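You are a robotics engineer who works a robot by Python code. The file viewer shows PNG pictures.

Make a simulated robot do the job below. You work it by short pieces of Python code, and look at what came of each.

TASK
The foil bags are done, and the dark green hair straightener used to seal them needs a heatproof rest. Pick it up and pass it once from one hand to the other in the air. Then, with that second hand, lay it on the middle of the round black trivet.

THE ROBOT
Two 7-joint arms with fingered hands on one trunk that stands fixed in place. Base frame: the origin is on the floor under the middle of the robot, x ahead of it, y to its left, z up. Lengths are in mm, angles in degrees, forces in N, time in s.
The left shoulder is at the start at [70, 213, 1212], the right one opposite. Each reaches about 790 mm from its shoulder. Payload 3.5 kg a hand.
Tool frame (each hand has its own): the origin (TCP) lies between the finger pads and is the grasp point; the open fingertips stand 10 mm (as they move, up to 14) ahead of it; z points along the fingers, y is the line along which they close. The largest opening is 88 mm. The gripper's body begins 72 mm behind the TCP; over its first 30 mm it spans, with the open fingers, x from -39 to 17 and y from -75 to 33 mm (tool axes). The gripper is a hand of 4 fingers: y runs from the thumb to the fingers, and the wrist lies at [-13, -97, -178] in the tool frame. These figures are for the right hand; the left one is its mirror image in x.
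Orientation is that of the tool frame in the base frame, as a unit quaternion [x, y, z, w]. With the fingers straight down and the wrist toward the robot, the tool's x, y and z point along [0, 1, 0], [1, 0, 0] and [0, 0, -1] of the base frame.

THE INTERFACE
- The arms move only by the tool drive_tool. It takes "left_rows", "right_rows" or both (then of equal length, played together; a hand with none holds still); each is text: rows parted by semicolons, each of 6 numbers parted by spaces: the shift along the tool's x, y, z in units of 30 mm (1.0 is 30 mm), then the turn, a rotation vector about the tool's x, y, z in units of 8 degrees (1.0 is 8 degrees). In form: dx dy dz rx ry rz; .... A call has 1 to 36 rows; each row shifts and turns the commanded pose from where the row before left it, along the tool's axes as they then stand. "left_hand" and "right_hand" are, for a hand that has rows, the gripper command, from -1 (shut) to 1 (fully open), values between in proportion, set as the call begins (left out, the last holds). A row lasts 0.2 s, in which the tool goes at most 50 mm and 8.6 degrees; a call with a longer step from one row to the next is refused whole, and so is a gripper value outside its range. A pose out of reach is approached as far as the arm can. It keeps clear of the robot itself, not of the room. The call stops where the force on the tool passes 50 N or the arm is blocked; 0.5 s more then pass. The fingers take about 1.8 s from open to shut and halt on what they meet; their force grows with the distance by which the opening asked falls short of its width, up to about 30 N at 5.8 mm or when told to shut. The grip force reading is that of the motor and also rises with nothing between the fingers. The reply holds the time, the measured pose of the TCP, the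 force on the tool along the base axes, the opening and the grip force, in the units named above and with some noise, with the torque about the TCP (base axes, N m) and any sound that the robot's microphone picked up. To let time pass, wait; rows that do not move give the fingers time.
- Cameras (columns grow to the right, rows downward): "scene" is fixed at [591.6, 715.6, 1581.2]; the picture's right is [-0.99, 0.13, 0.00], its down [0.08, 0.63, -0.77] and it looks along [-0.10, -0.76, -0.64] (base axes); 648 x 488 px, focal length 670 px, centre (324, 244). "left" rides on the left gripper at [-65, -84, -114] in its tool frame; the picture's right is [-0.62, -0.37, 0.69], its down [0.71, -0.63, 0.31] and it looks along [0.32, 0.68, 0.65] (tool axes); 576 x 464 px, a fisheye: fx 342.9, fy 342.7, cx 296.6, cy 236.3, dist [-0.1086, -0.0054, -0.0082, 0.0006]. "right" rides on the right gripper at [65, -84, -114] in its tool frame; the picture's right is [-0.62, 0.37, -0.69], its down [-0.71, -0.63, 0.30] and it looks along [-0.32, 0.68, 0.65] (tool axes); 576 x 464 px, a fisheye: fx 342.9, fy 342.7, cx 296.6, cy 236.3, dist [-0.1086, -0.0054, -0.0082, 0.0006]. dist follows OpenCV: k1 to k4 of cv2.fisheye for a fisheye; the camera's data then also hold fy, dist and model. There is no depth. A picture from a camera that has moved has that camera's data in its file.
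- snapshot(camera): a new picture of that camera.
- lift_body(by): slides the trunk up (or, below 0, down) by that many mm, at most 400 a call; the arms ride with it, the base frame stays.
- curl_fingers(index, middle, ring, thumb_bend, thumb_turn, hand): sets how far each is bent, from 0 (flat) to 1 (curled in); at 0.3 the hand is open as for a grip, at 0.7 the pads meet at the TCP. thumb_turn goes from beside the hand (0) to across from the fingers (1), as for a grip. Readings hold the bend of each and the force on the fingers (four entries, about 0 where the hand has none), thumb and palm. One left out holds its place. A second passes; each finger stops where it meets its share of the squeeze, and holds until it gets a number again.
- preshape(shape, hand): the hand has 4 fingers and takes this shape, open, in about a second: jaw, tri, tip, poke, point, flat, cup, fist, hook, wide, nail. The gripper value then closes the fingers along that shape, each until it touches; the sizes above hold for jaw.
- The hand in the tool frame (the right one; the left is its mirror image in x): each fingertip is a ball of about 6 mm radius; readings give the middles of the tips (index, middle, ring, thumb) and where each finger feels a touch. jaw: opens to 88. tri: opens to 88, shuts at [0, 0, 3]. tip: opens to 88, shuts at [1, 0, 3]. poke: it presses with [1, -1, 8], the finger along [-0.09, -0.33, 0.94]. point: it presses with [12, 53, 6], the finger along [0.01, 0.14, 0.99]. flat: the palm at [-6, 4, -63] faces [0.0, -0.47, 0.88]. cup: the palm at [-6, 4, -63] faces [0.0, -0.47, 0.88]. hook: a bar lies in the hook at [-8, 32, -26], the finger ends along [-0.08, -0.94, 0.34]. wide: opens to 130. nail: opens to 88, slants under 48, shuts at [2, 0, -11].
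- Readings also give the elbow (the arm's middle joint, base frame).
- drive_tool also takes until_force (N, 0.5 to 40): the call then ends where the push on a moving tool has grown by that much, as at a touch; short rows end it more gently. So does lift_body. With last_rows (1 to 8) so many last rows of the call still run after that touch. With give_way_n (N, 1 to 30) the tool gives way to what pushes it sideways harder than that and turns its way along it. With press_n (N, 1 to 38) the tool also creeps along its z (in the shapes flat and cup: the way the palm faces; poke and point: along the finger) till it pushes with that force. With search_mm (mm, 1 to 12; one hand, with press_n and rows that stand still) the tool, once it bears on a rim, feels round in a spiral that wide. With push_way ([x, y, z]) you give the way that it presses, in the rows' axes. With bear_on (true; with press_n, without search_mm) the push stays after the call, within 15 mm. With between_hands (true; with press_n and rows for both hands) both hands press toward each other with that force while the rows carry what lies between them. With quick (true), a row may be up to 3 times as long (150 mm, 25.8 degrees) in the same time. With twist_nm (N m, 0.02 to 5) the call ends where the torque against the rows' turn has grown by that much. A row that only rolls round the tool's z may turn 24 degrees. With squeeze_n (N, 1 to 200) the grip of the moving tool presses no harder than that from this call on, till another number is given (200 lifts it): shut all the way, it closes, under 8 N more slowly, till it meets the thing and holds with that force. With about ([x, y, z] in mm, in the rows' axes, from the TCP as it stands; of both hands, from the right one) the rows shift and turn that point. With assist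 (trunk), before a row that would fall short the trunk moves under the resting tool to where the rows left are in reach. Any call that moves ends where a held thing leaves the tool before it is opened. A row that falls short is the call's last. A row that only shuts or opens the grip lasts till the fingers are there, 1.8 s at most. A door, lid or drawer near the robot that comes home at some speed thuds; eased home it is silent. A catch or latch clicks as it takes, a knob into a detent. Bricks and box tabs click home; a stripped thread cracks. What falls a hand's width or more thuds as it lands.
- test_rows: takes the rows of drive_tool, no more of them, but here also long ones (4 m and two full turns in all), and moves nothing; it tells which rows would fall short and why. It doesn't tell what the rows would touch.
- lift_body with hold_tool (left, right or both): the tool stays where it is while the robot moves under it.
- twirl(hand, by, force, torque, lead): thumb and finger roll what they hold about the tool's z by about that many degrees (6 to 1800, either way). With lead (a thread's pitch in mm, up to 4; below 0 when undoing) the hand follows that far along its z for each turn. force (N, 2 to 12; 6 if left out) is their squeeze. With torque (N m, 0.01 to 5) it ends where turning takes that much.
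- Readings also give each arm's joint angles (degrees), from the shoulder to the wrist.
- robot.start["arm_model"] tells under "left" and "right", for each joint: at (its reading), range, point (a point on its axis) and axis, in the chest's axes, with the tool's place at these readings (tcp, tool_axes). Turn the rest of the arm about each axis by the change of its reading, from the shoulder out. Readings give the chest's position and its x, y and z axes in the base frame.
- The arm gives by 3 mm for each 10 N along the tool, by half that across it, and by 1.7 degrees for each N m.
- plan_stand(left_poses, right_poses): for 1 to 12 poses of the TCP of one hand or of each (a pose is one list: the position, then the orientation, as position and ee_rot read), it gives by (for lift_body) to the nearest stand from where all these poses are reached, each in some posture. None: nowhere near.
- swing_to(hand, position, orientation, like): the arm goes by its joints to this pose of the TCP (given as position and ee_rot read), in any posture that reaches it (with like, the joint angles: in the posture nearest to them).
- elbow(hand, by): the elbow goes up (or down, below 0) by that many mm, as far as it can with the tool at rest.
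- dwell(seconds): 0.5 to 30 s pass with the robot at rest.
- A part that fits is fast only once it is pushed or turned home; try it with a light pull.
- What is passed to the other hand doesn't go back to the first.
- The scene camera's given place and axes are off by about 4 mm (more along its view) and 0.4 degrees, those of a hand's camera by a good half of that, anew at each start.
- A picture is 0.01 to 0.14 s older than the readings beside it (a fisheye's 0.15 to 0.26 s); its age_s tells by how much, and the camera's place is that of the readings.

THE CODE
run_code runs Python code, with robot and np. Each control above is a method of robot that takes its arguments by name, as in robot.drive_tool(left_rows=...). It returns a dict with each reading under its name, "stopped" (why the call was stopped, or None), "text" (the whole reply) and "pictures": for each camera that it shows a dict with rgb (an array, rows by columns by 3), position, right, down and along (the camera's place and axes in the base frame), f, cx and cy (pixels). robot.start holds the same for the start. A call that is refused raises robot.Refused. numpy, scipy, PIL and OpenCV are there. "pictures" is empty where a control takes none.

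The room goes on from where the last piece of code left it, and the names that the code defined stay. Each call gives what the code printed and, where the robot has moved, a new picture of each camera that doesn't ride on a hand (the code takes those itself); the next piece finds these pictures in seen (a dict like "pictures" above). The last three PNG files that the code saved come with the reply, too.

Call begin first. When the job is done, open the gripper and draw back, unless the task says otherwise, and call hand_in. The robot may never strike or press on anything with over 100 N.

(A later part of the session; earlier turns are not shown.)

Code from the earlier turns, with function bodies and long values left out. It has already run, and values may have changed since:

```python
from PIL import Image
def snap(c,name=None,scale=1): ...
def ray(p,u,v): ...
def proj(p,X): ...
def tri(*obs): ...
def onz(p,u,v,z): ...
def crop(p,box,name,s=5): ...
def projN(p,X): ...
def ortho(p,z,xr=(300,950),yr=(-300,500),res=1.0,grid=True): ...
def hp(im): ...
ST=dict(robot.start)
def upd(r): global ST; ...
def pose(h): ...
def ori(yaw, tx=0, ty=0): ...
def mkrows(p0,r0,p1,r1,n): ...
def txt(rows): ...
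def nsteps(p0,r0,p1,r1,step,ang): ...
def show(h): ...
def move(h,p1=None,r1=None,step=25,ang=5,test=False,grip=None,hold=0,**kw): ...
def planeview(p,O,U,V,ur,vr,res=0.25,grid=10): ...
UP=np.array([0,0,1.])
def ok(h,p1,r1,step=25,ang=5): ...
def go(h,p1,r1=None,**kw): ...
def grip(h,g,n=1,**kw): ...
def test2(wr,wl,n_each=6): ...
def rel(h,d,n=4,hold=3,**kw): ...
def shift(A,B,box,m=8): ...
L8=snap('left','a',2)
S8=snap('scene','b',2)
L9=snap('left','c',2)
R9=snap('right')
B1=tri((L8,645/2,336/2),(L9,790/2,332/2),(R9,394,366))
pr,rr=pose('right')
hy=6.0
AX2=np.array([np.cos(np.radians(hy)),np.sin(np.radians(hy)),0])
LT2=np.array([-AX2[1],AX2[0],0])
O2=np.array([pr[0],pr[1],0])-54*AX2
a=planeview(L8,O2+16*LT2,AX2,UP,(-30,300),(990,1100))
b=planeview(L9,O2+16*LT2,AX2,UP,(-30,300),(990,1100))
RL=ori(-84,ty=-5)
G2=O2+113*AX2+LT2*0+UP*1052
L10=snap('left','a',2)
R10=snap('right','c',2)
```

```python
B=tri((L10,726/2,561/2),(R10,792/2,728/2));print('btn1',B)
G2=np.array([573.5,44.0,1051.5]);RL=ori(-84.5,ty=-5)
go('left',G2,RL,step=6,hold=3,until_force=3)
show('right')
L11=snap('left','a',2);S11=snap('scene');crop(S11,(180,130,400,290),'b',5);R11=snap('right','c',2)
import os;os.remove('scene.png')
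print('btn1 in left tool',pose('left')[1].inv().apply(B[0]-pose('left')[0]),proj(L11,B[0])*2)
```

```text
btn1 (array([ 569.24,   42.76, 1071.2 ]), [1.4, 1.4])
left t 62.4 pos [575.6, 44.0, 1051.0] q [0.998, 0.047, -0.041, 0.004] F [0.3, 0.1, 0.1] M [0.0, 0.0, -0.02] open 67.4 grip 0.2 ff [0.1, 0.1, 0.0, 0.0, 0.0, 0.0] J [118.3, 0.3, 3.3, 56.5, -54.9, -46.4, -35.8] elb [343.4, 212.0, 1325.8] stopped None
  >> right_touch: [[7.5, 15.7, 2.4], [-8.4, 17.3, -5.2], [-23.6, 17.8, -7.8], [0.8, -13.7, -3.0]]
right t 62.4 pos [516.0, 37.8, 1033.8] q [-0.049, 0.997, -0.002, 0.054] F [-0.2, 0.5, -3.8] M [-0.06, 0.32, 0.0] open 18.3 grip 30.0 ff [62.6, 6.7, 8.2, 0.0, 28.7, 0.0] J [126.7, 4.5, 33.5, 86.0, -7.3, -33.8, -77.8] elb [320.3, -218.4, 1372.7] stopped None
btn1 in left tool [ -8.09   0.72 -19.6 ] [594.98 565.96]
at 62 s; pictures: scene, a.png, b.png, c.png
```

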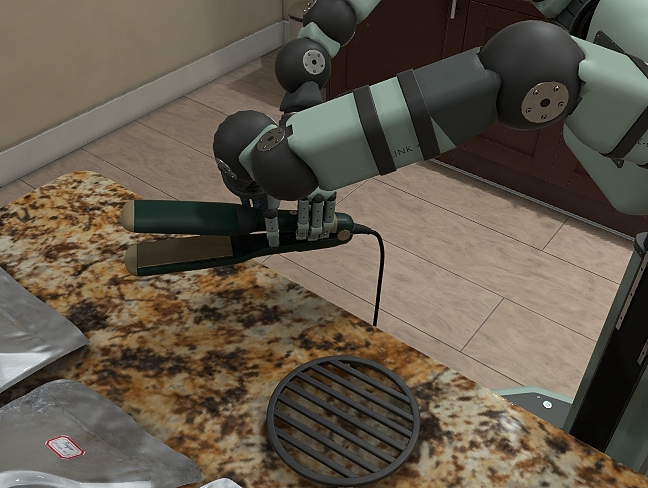

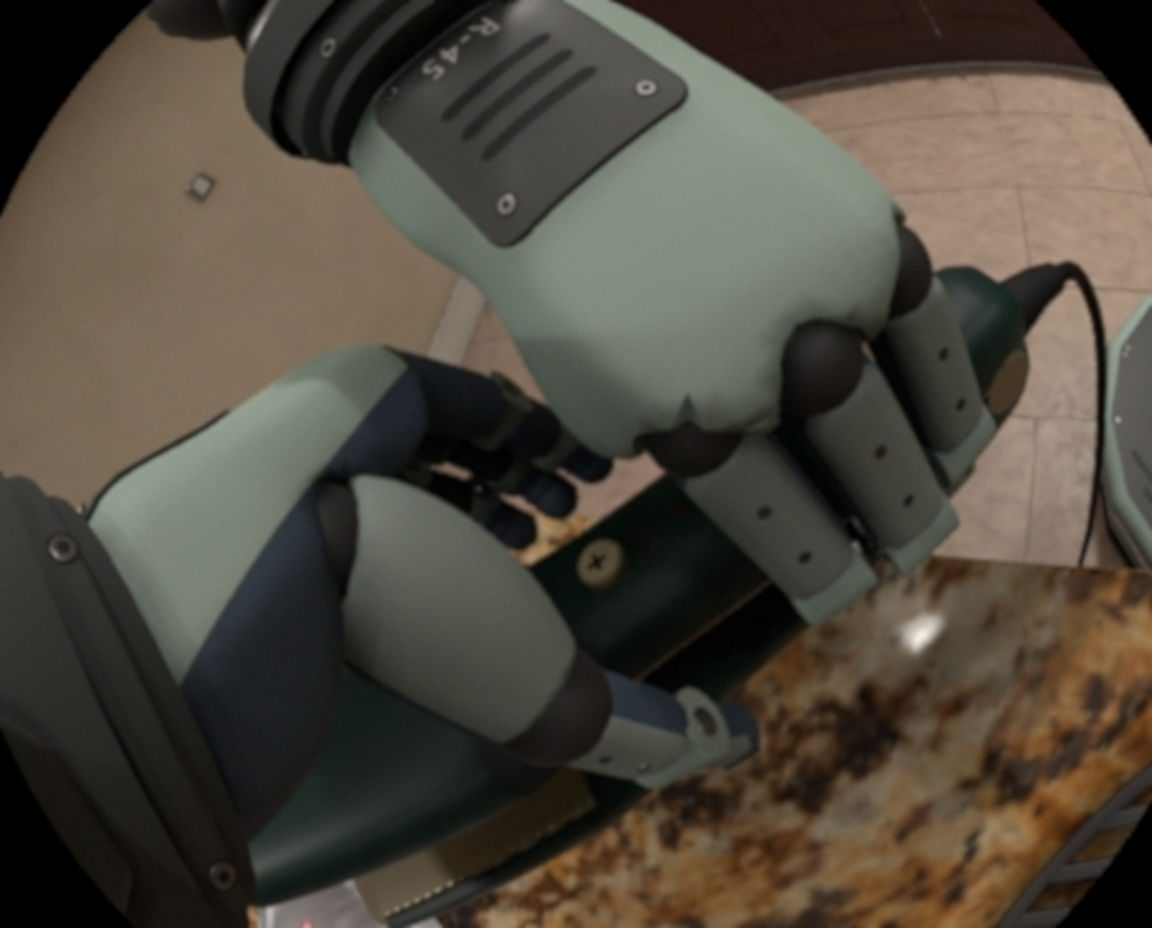

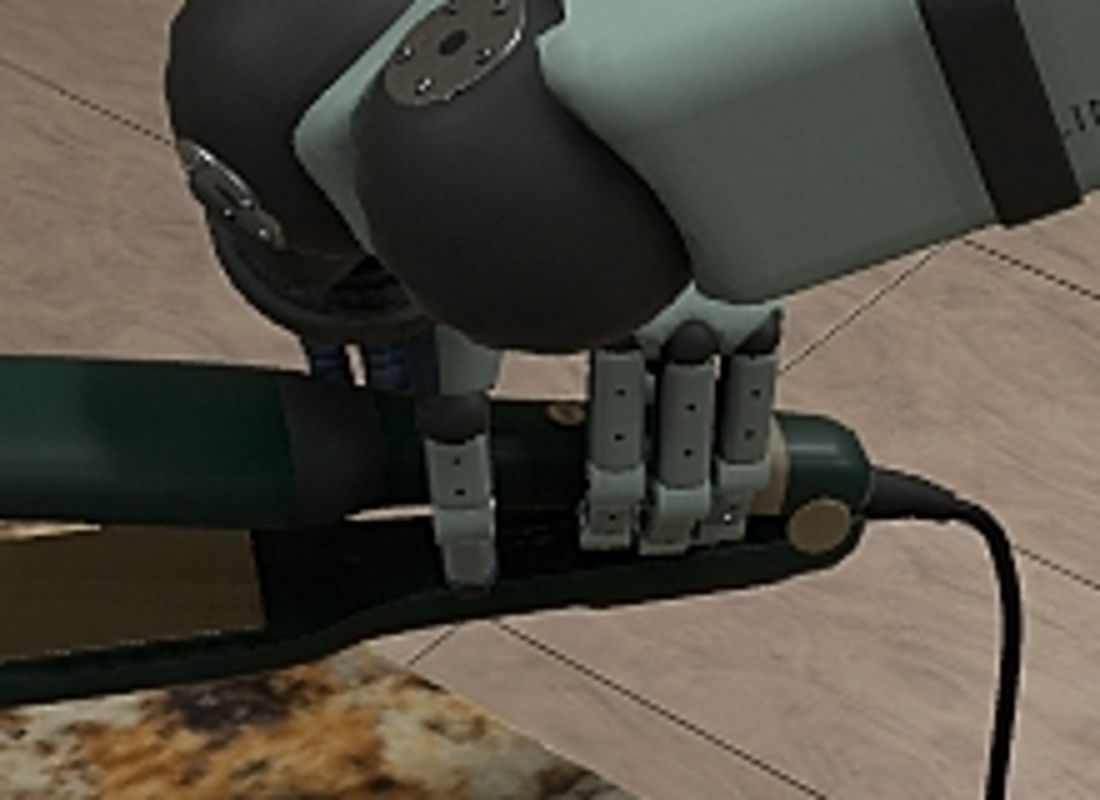

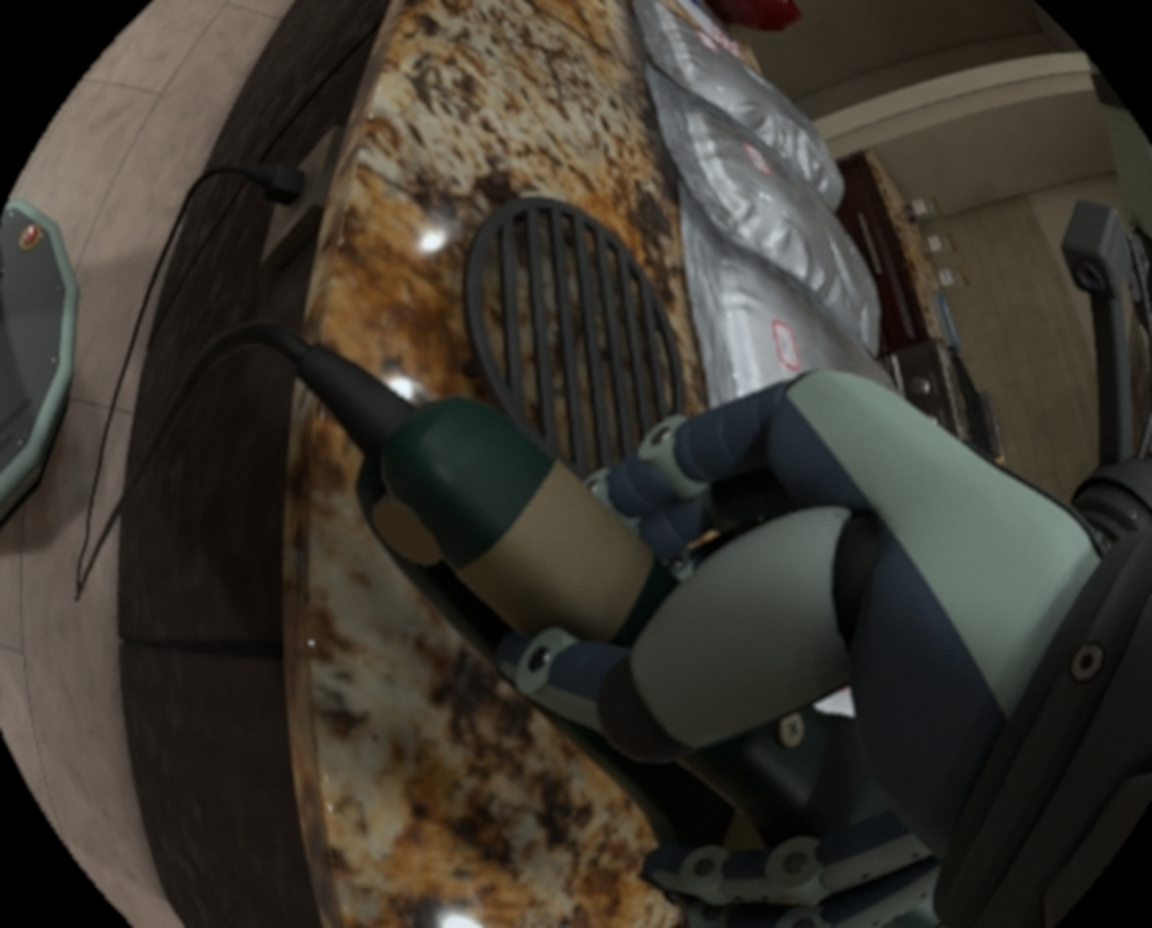

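```python
grip('left',0.05,n=2);show('right')
r=grip('left',-1,n=6);show('right')
print(r.get('left_touch'),r.get('right_touch'),r.get('left_mean force'),r.get('right_mean force'))
L12=snap('left','a',2);R12=snap('right','c',2)
```

```text
left t 63.6 pos [575.5, 43.9, 1050.9] q [0.998, 0.047, -0.041, 0.004] F [-0.1, -0.1, -0.2] M [0.02, -0.02, 0.04] open 46.3 grip 0.0 ff [0.1, 0.1, 0.1, 0.0, 0.0, 0.0] J [118.3, 0.3, 3.3, 56.5, -54.9, -46.4, -35.8] elb [343.4, 212.0, 1325.8] stopped None
   tips [[-4.4, 28.4, 4.1], [9.1, 29.4, 3.3], [23.2, 30.1, 0.2], [-0.7, -29.9, 2.4]] bend [0.49, 0.49, 0.49, 0.5, 1.0]
right t 63.6 pos [516.0, 37.8, 1033.8] q [-0.049, 0.997, -0.002, 0.054] F [-0.3, 0.6, -3.7] M [-0.02, 0.34, -0.01] open 18.3 grip 30.3 ff [62.6, 6.6, 8.2, 0.0, 28.6, 0.0] J [126.7, 4.5, 33.5, 86.0, -7.3, -33.8, -77.8] elb [320.3, -218.4, 1372.7] stopped None
left t 66.0 pos [574.9, 43.1, 1051.2] q [0.998, 0.046, -0.041, 0.001] F [1.6, -0.3, 0.0] M [0.07, -0.01, -0.03] open 18.2 grip 29.6 ff [19.1, 5.5, 3.7, 0.1, 28.1, 0.0] J [118.3, 0.2, 3.2, 56.5, -54.8, -46.4, -35.9] elb [342.4, 214.7, 1323.8] stopped None
   tips [[-6.9, 17.2, 4.3], [9.5, 9.6, 1.4], [22.3, 16.8, -1.4], [-0.8, -19.2, 1.9]] bend [0.59, 0.67, 0.61, 0.55, 1.0]
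right t 66.0 pos [515.7, 38.5, 1035.2] q [-0.043, 0.998, 0.0, 0.056] F [-2.5, 0.4, -1.8] M [-0.09, 0.2, 0.06] open 18.4 grip 30.4 ff [64.4, 5.2, 5.5, 0.0, 28.0, 0.0] J [126.9, 4.8, 33.5, 86.5, -7.3, -33.2, -77.7] elb [323.7, -223.0, 1369.4] stopped None
[[-7.9, 15.4, 0.3], [7.5, 17.4, -6.1], [25.2, 24.9, -14.6], [-0.8, -17.6, -3.9]] [[6.9, 15.7, 1.6], [-7.6, 18.7, -6.2], [-22.0, 17.6, -8.5], [1.0, -13.7, -3.5]] [0.67, -0.23, 0.0] [-0.53, 0.23, -3.01]
at 66 s; pictures: scene, a.png, c.png
```

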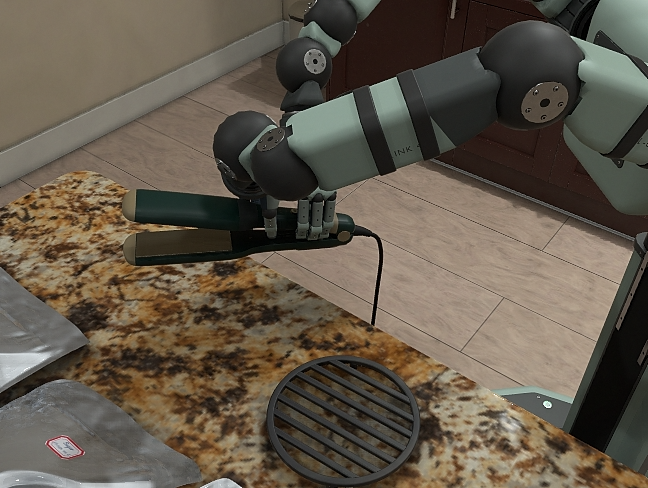

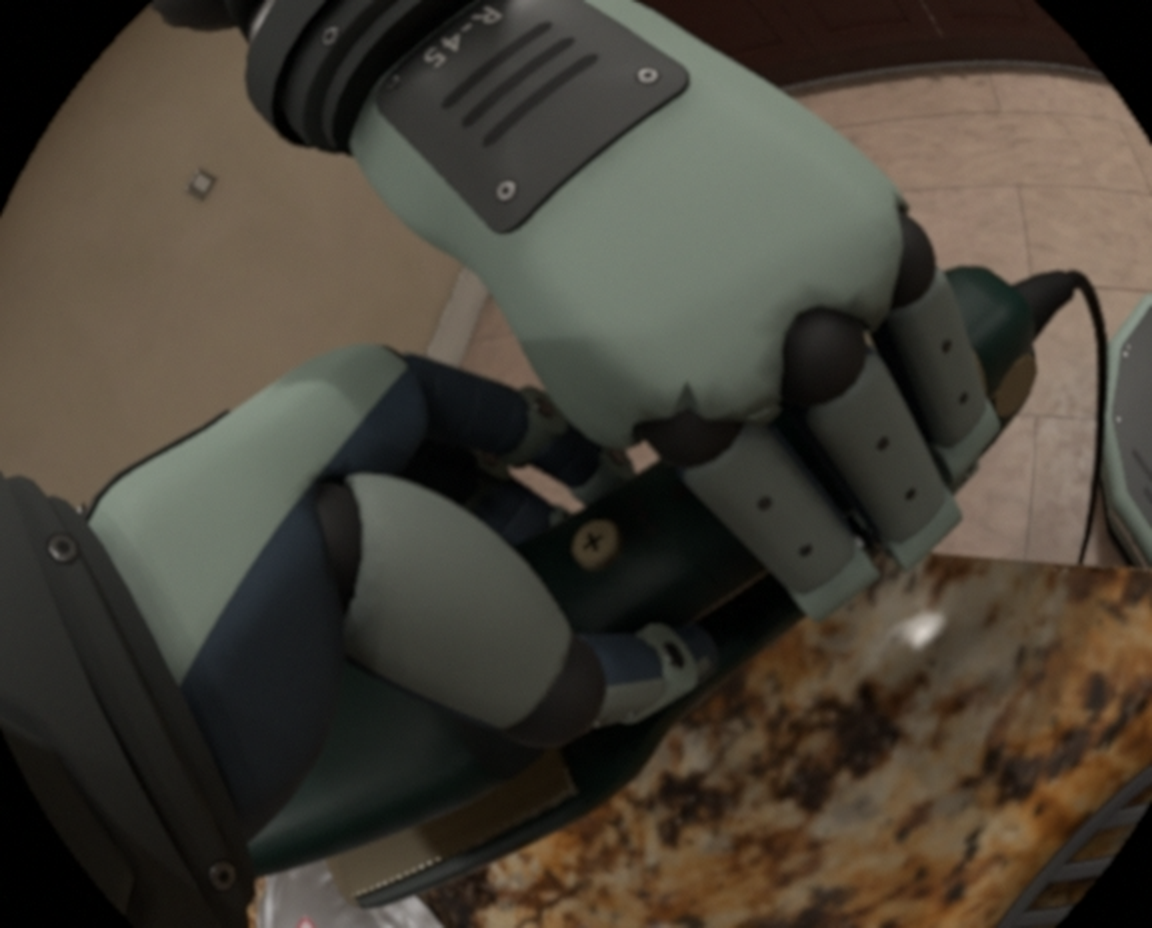

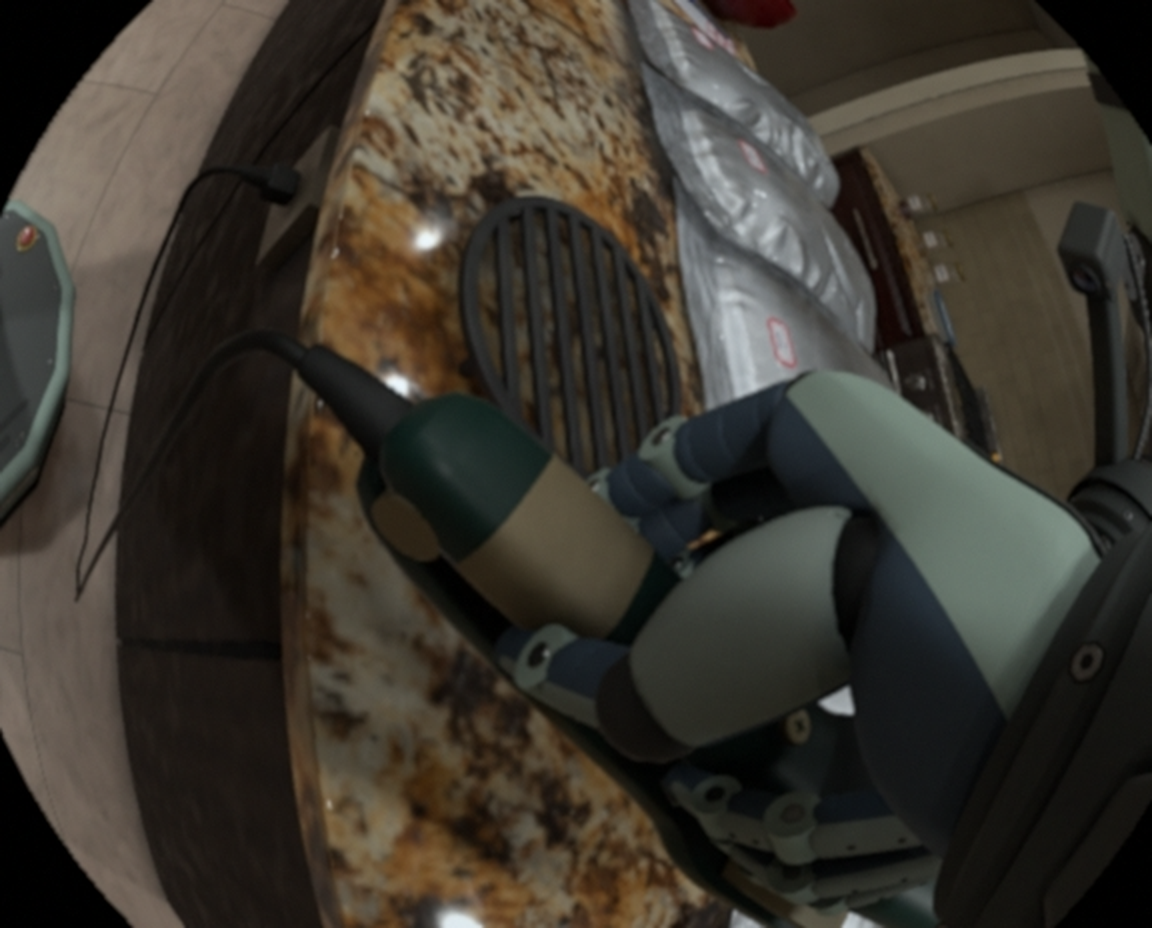

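```python
for g in (-0.45,-0.2,0.3):
    r=grip('right',g,n=4);show('left');print('  ',r.get('left_touch'),r.get('right_touch'),r.get('left_mean force'),r.get('right_mean force'))
    if ST['left_grip_force']<15: break
L13=snap('left','a',2);R13=snap('right','c',2)
```

```text
right t 67.7 pos [515.9, 38.6, 1035.3] q [-0.043, 0.998, 0.0, 0.056] F [1.2, -1.4, 2.2] M [0.01, -0.01, -0.01] open 22.5 grip 6.0 ff [5.2, 5.6, 1.3, 0.1, 11.5, 0.0] J [126.9, 4.8, 33.5, 86.5, -7.3, -33.1, -77.6] elb [321.6, -222.7, 1365.3] stopped None
   tips [[4.5, 16.2, 2.7], [-8.7, 10.9, 2.1], [-24.6, 15.1, 0.1], [1.3, -14.1, 1.6]] bend [0.61, 0.66, 0.62, 0.6, 1.0]
left t 67.7 pos [574.7, 44.3, 1049.8] q [0.998, 0.045, -0.041, 0.004] F [0.3, 0.9, -0.4] M [0.0, -0.05, -0.03] open 17.4 grip 29.5 ff [19.0, 3.3, 2.9, 0.0, 28.1, 0.0] J [118.1, 0.3, 3.2, 56.5, -55.0, -46.2, -36.1] elb [345.4, 211.9, 1322.5] stopped None
   [[-6.3, 16.6, -3.9], [8.7, 18.0, -8.6], [24.5, 23.5, -15.6], [-0.5, -19.1, -5.9]] [[7.7, 16.9, 2.3], [-6.4, 12.0, 4.3], [-23.7, 18.5, -8.6], [0.7, -13.5, -2.1]] [0.5, 1.23, -0.23] [-0.41, -0.86, 0.99]
right t 69.9 pos [516.1, 39.1, 1035.0] q [-0.044, 0.998, 0.0, 0.055] F [-0.3, -1.4, 0.1] M [0.0, -0.02, -0.02] open 36.2 grip 0.0 ff [0.0, 0.0, 0.1, 0.0, 0.7, 0.1] J [126.8, 4.7, 33.5, 86.5, -7.3, -33.2, -77.6] elb [322.9, -221.4, 1368.8] stopped None
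   tips [[4.4, 23.8, 2.3], [-9.2, 22.7, 3.6], [-23.1, 23.6, 0.3], [-0.8, -25.9, 3.4]] bend [0.54, 0.54, 0.54, 0.54, 1.0]
left t 69.9 pos [574.7, 42.8, 1050.3] q [0.998, 0.046, -0.043, 0.003] F [-0.6, 0.1, -0.7] M [-0.01, 0.07, -0.05] open 17.9 grip 21.1 ff [14.3, 1.8, 2.7, 0.0, 19.4, 0.1] J [118.1, 0.3, 3.4, 56.3, -54.9, -46.6, -35.8] elb [345.4, 211.9, 1322.5] stopped None
   [[-5.5, 18.0, -10.9], [8.7, 16.3, -9.4], [25.4, 19.7, -10.3], [-0.2, -18.4, -6.6]] [None, None, None, [-1.7, -20.8, -4.5]] [-0.2, 0.59, -0.26] [0.13, -0.61, 1.22]
right t 71.5 pos [516.0, 39.3, 1035.1] q [-0.044, 0.998, 0.0, 0.055] F [-0.1, -0.6, 0.6] M [0.0, -0.03, 0.0] open 55.5 grip 0.0 ff [0.0, 0.0, 0.0, 0.1, 0.1, 0.1] J [126.8, 4.7, 33.5, 86.5, -7.3, -33.2, -77.6] elb [322.9, -221.4, 1368.8] stopped None
   tips [[4.8, 33.8, 3.1], [-8.5, 33.6, 2.7], [-23.3, 35.1, -0.5], [0.2, -36.3, 1.8]] bend [0.44, 0.44, 0.44, 0.46, 1.0]
left t 71.5 pos [574.7, 42.6, 1050.3] q [0.998, 0.046, -0.043, 0.004] F [0.4, -0.5, 0.2] M [-0.01, 0.06, -0.01] open 17.8 grip 20.9 ff [14.8, 1.3, 2.1, 0.1, 18.9, 0.0] J [118.1, 0.3, 3.4, 56.4, -54.9, -46.5, -35.8] elb [345.4, 211.9, 1322.5] stopped None
   [[-5.2, 18.0, -13.3], [9.0, 16.0, -11.7], [25.8, 20.3, -11.4], [0.2, -18.4, -8.1]] None [0.04, 0.33, -0.13] [-0.03, -0.29, 0.0]
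at 72 s; pictures: scene, a.png, c.png
```

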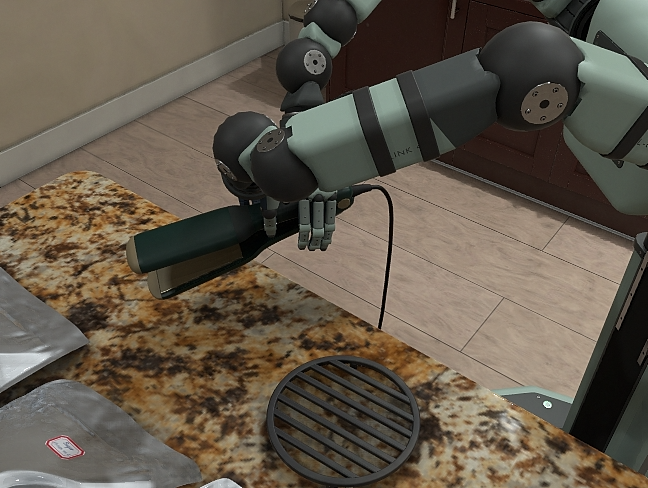

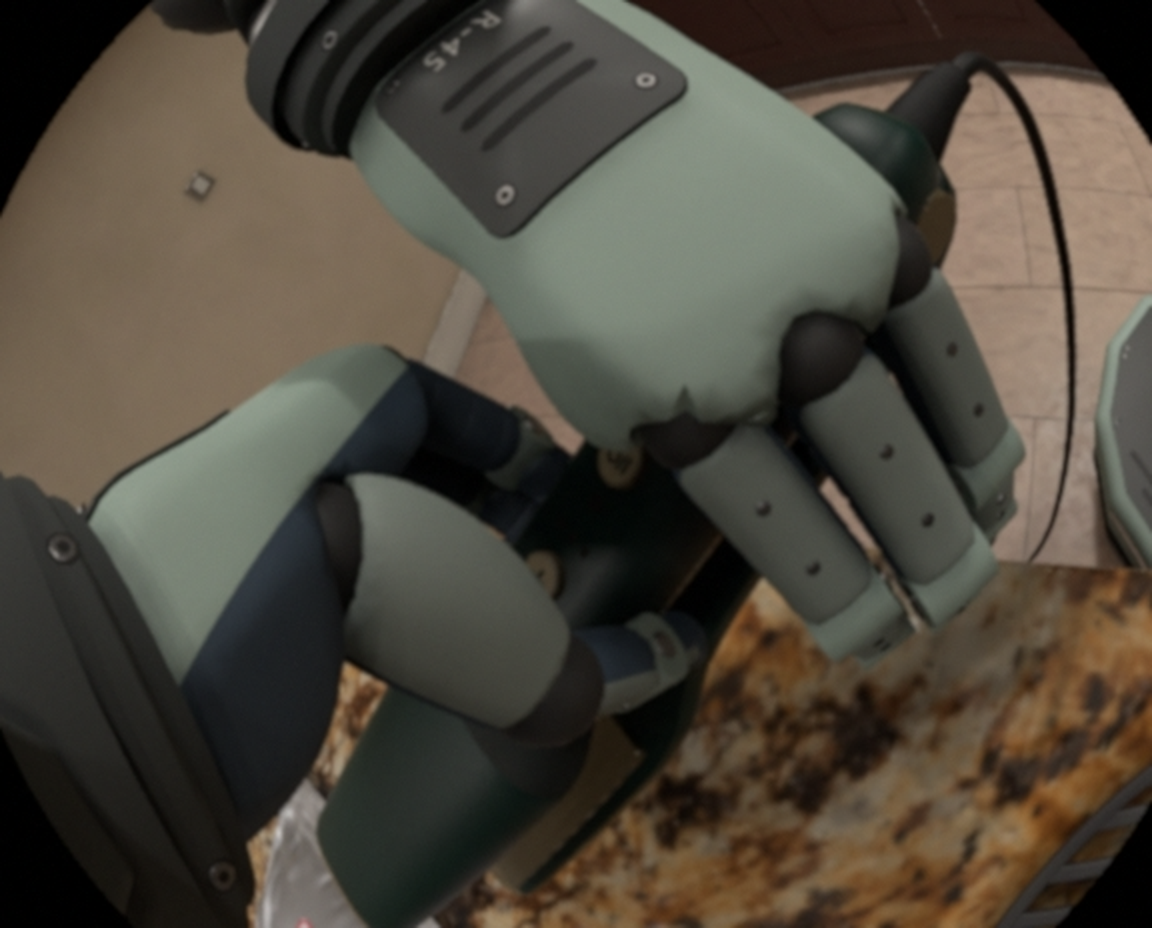

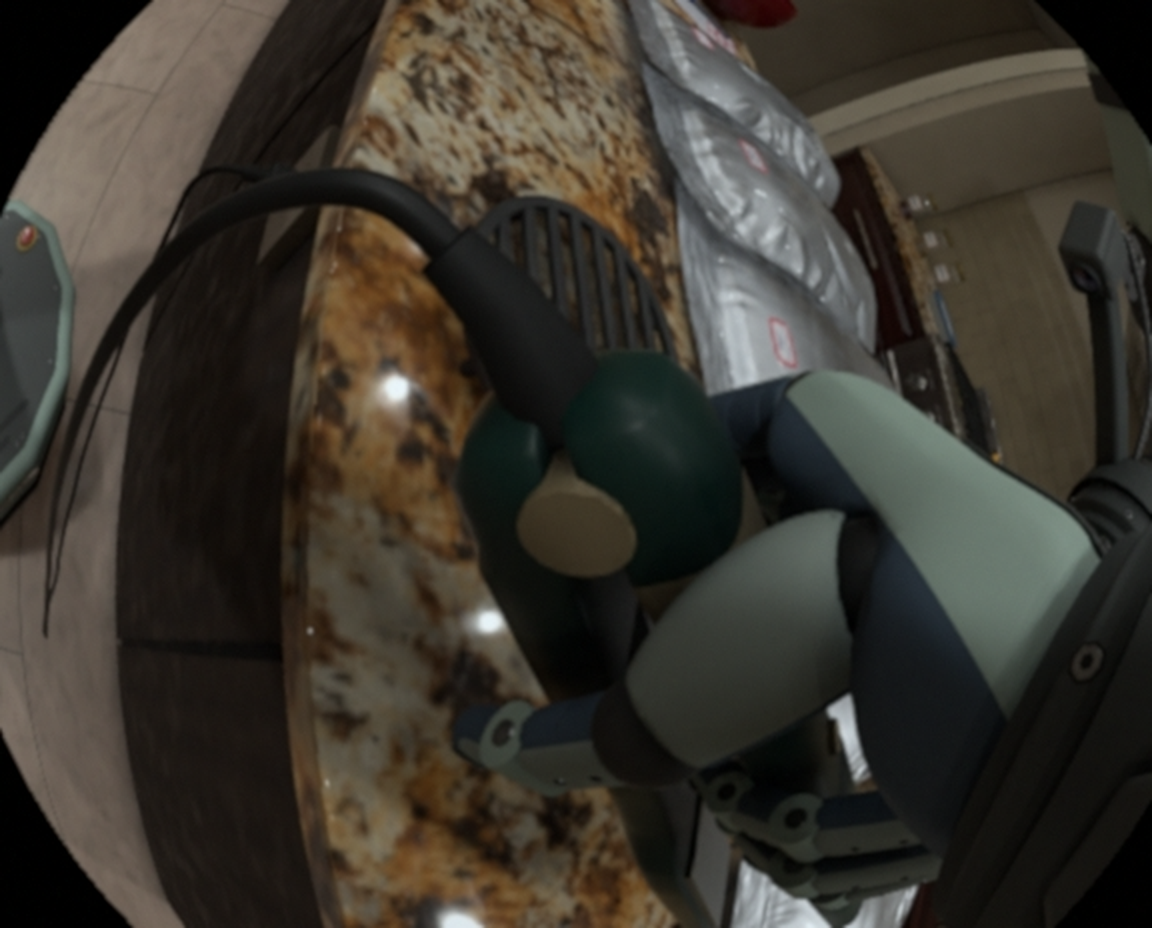

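```python
S13=seen['scene']
r=rel('right',-8*AX2+UP*14,n=4,hold=3,right_hand=0.6);show('left');print('  ',r.get('left_touch'),r.get('right_touch'))
L14=snap('left','a',2);S14=snap('scene','b',2);R14=snap('right','c',2)
print('tip shift',shift(S13,S14,(120,232,170,305)))
print('hingeL/R',tri((L13,936/2,226/2),(R13,577/2,526/2)))
print('relief end',tri((L13,966/2,66/2),(R13,452/2,250/2)))
```

```text
right t 73.8 pos [508.4, 37.1, 1049.5] q [-0.044, 0.998, 0.0, 0.055] F [0.6, 0.5, -0.2] M [0.03, 0.0, 0.02] open 68.3 grip 0.0 ff [0.0, 0.1, 0.0, 0.0, 0.0, 0.0] J [129.6, 5.5, 34.0, 89.0, -7.1, -33.2, -76.7] elb [313.0, -225.4, 1380.0] stopped None
   meanF [-0.01, -0.27, -0.27] touch None
left t 73.8 pos [574.8, 42.6, 1050.2] q [0.998, 0.047, -0.043, 0.003] F [0.7, -0.9, 0.3] M [0.0, 0.07, -0.02] open 18.4 grip 20.9 ff [13.5, 2.1, 2.8, 0.0, 19.1, 0.1] J [118.1, 0.3, 3.4, 56.4, -54.9, -46.5, -35.8] elb [345.4, 211.9, 1322.5] stopped None
   [[-5.2, 18.5, -13.2], [9.4, 17.6, -12.3], [26.2, 20.5, -11.2], [0.1, -18.2, -7.9]] None
tip shift (0.0, 0.0, 1.0)
hingeL/R (array([ 479.5 ,   28.76, 1067.07]), [9.9, 9.9])
relief end (array([ 437.31,   20.11, 1082.69]), [3.7, 3.7])
at 74 s; pictures: scene, a.png, b.png, c.png
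```

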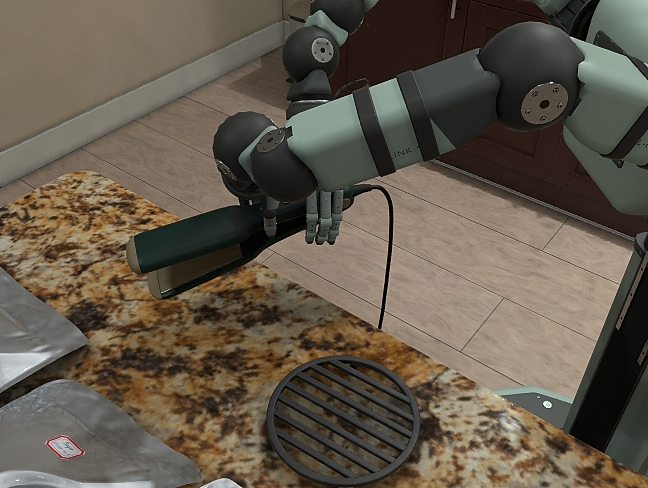

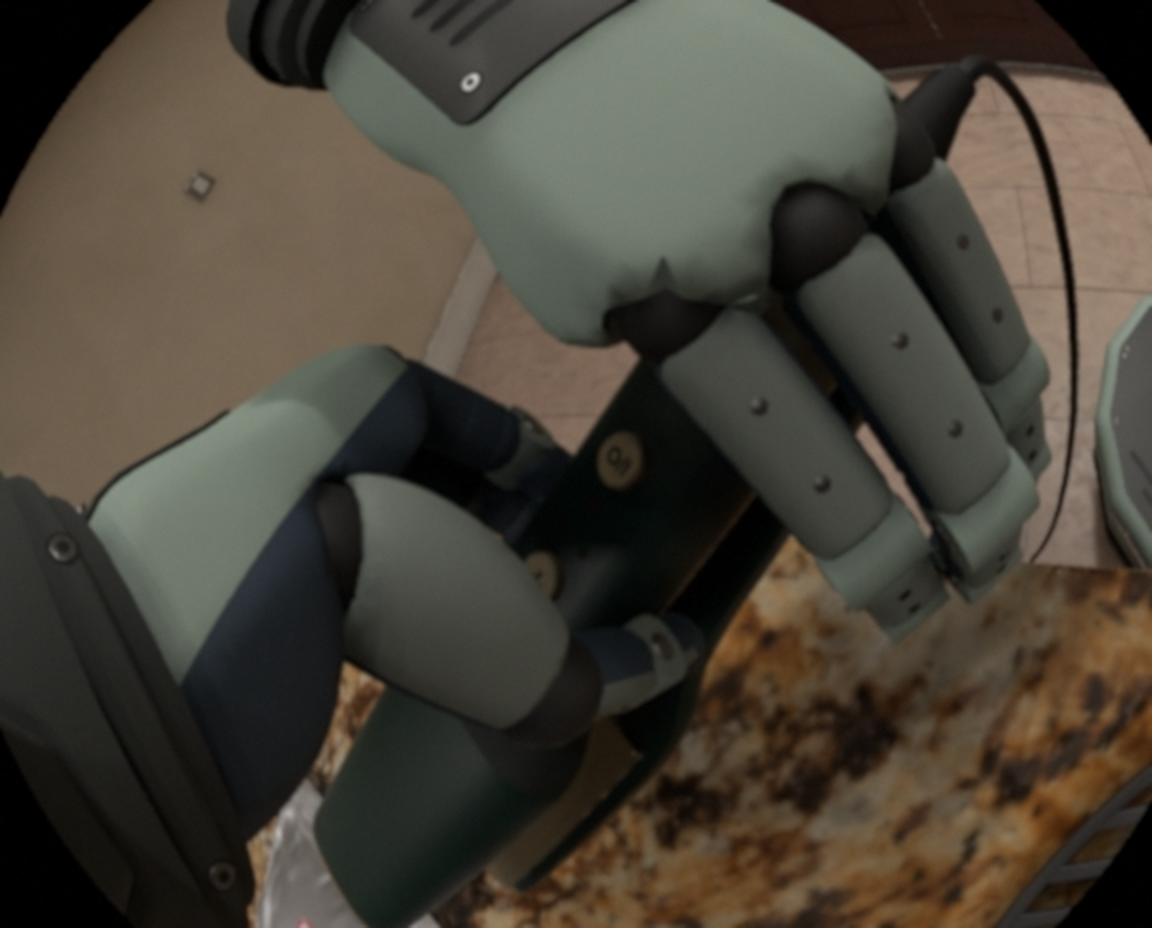

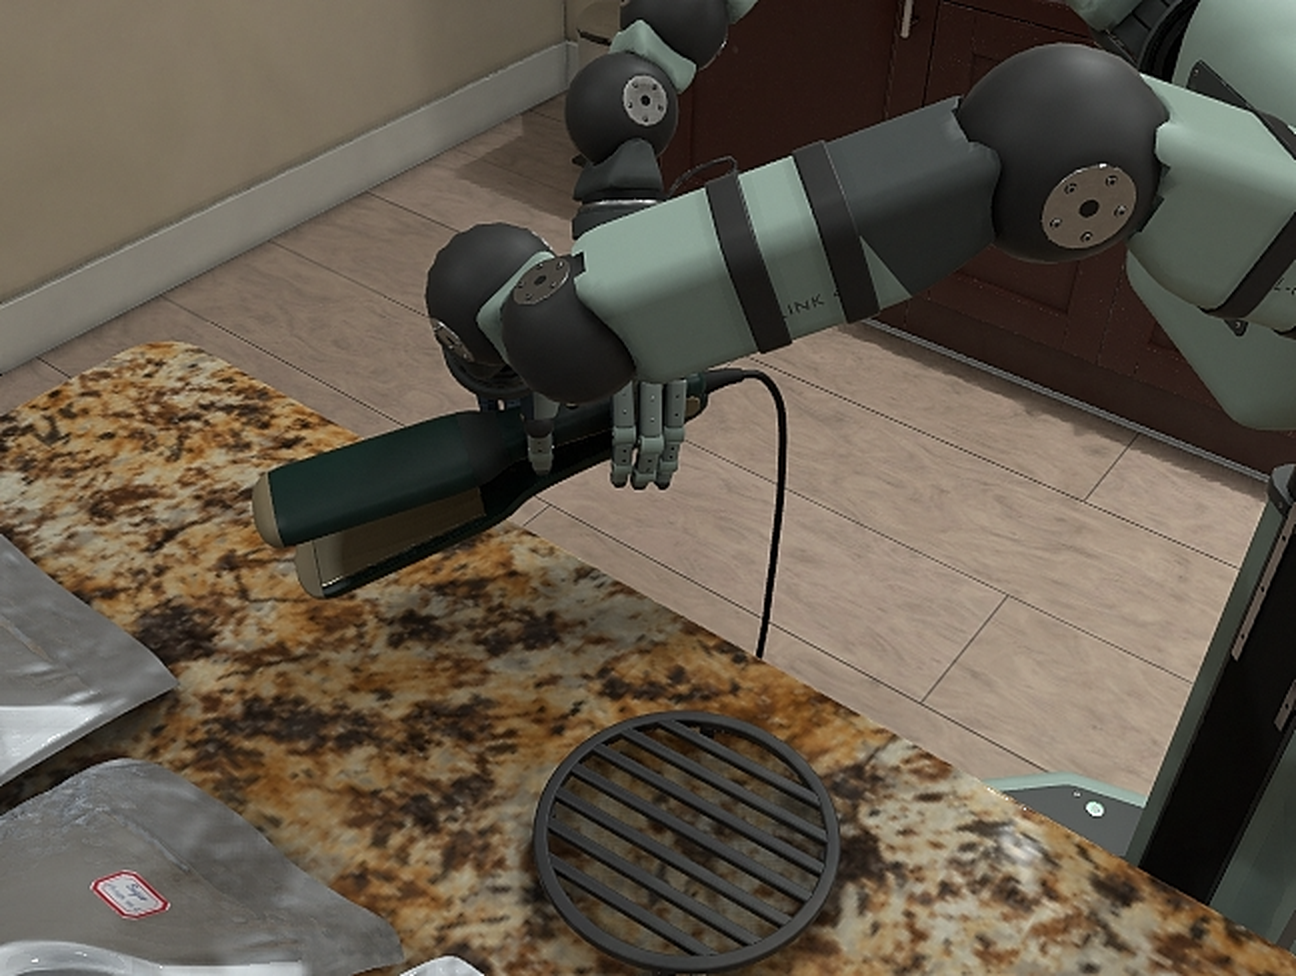

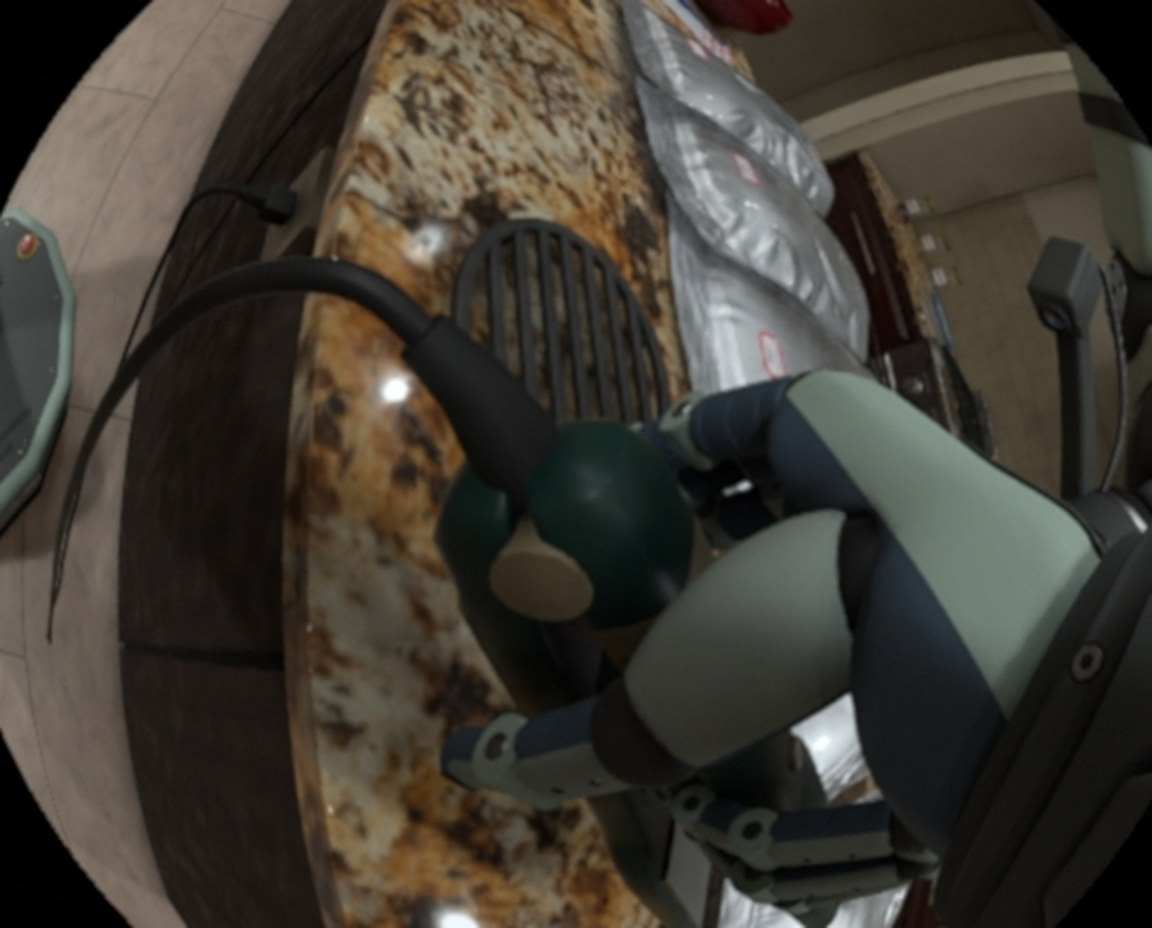

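```python
r=rel('right',[-20,-9,18],n=4,hold=1,until_force=3)
if not r['stopped']: r=rel('right',[-35,-12,35],n=5,hold=1,until_force=3)
if not r['stopped']: r=rel('right',[-10,-10,35],n=4,hold=2,until_force=3)
show('left');print(r.get('left_touch'))
L15=snap('left','a',2);S15=snap('scene','b',2);R15=snap('right','c',2)
print('tip shift',shift(S13,S15,(120,232,170,305)))
```

```text
right t 75.3 pos [487.7, 30.0, 1065.6] q [-0.044, 0.998, 0.0, 0.055] F [0.5, 0.6, 0.3] M [0.0, 0.01, 0.02] open 68.3 grip 0.1 ff [0.0, 0.1, 0.1, 0.0, 0.1, 0.1] J [134.4, 7.8, 34.1, 95.1, -6.8, -32.3, -75.8] elb [296.4, -235.9, 1398.9] stopped None
   meanF None touch None
right t 77.9 pos [452.2, 16.7, 1102.6] q [-0.044, 0.998, 0.0, 0.055] F [-0.1, -0.5, 0.3] M [-0.01, 0.0, -0.01] open 68.3 grip 0.0 ff [0.0, 0.0, 0.0, 0.0, 0.1, 0.0] J [142.9, 11.8, 34.7, 104.2, -6.2, -32.1, -73.6] elb [264.8, -255.8, 1428.9] stopped None
   meanF None touch None
right t 80.1 pos [444.7, 8.4, 1136.0] q [-0.044, 0.998, 0.0, 0.055] F [0.1, 0.5, -0.1] M [-0.02, 0.01, 0.01] open 68.3 grip 0.0 ff [0.0, 0.0, 0.0, 0.0, 0.0, 0.0] J [147.9, 14.2, 35.3, 105.1, -5.9, -36.5, -71.6] elb [245.7, -267.5, 1446.5] stopped None
   meanF [0.02, 0.16, -0.13] touch None
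left t 80.1 pos [574.7, 42.4, 1050.2] q [0.998, 0.047, -0.043, 0.003] F [0.7, -0.4, -0.1] M [-0.01, 0.09, 0.02] open 17.5 grip 21.2 ff [12.4, 2.5, 2.9, 0.1, 19.0, 0.1] J [118.0, 0.3, 3.5, 56.2, -54.9, -46.6, -35.8] elb [343.8, 209.9, 1326.3] stopped None
[[-5.8, 18.3, -14.1], [9.3, 17.2, -11.4], [25.8, 20.2, -11.6], [-0.5, -17.9, -7.9]]
tip shift (0.5, 0.0, 0.98)
at 80 s; pictures: scene, a.png, b.png, c.png
```

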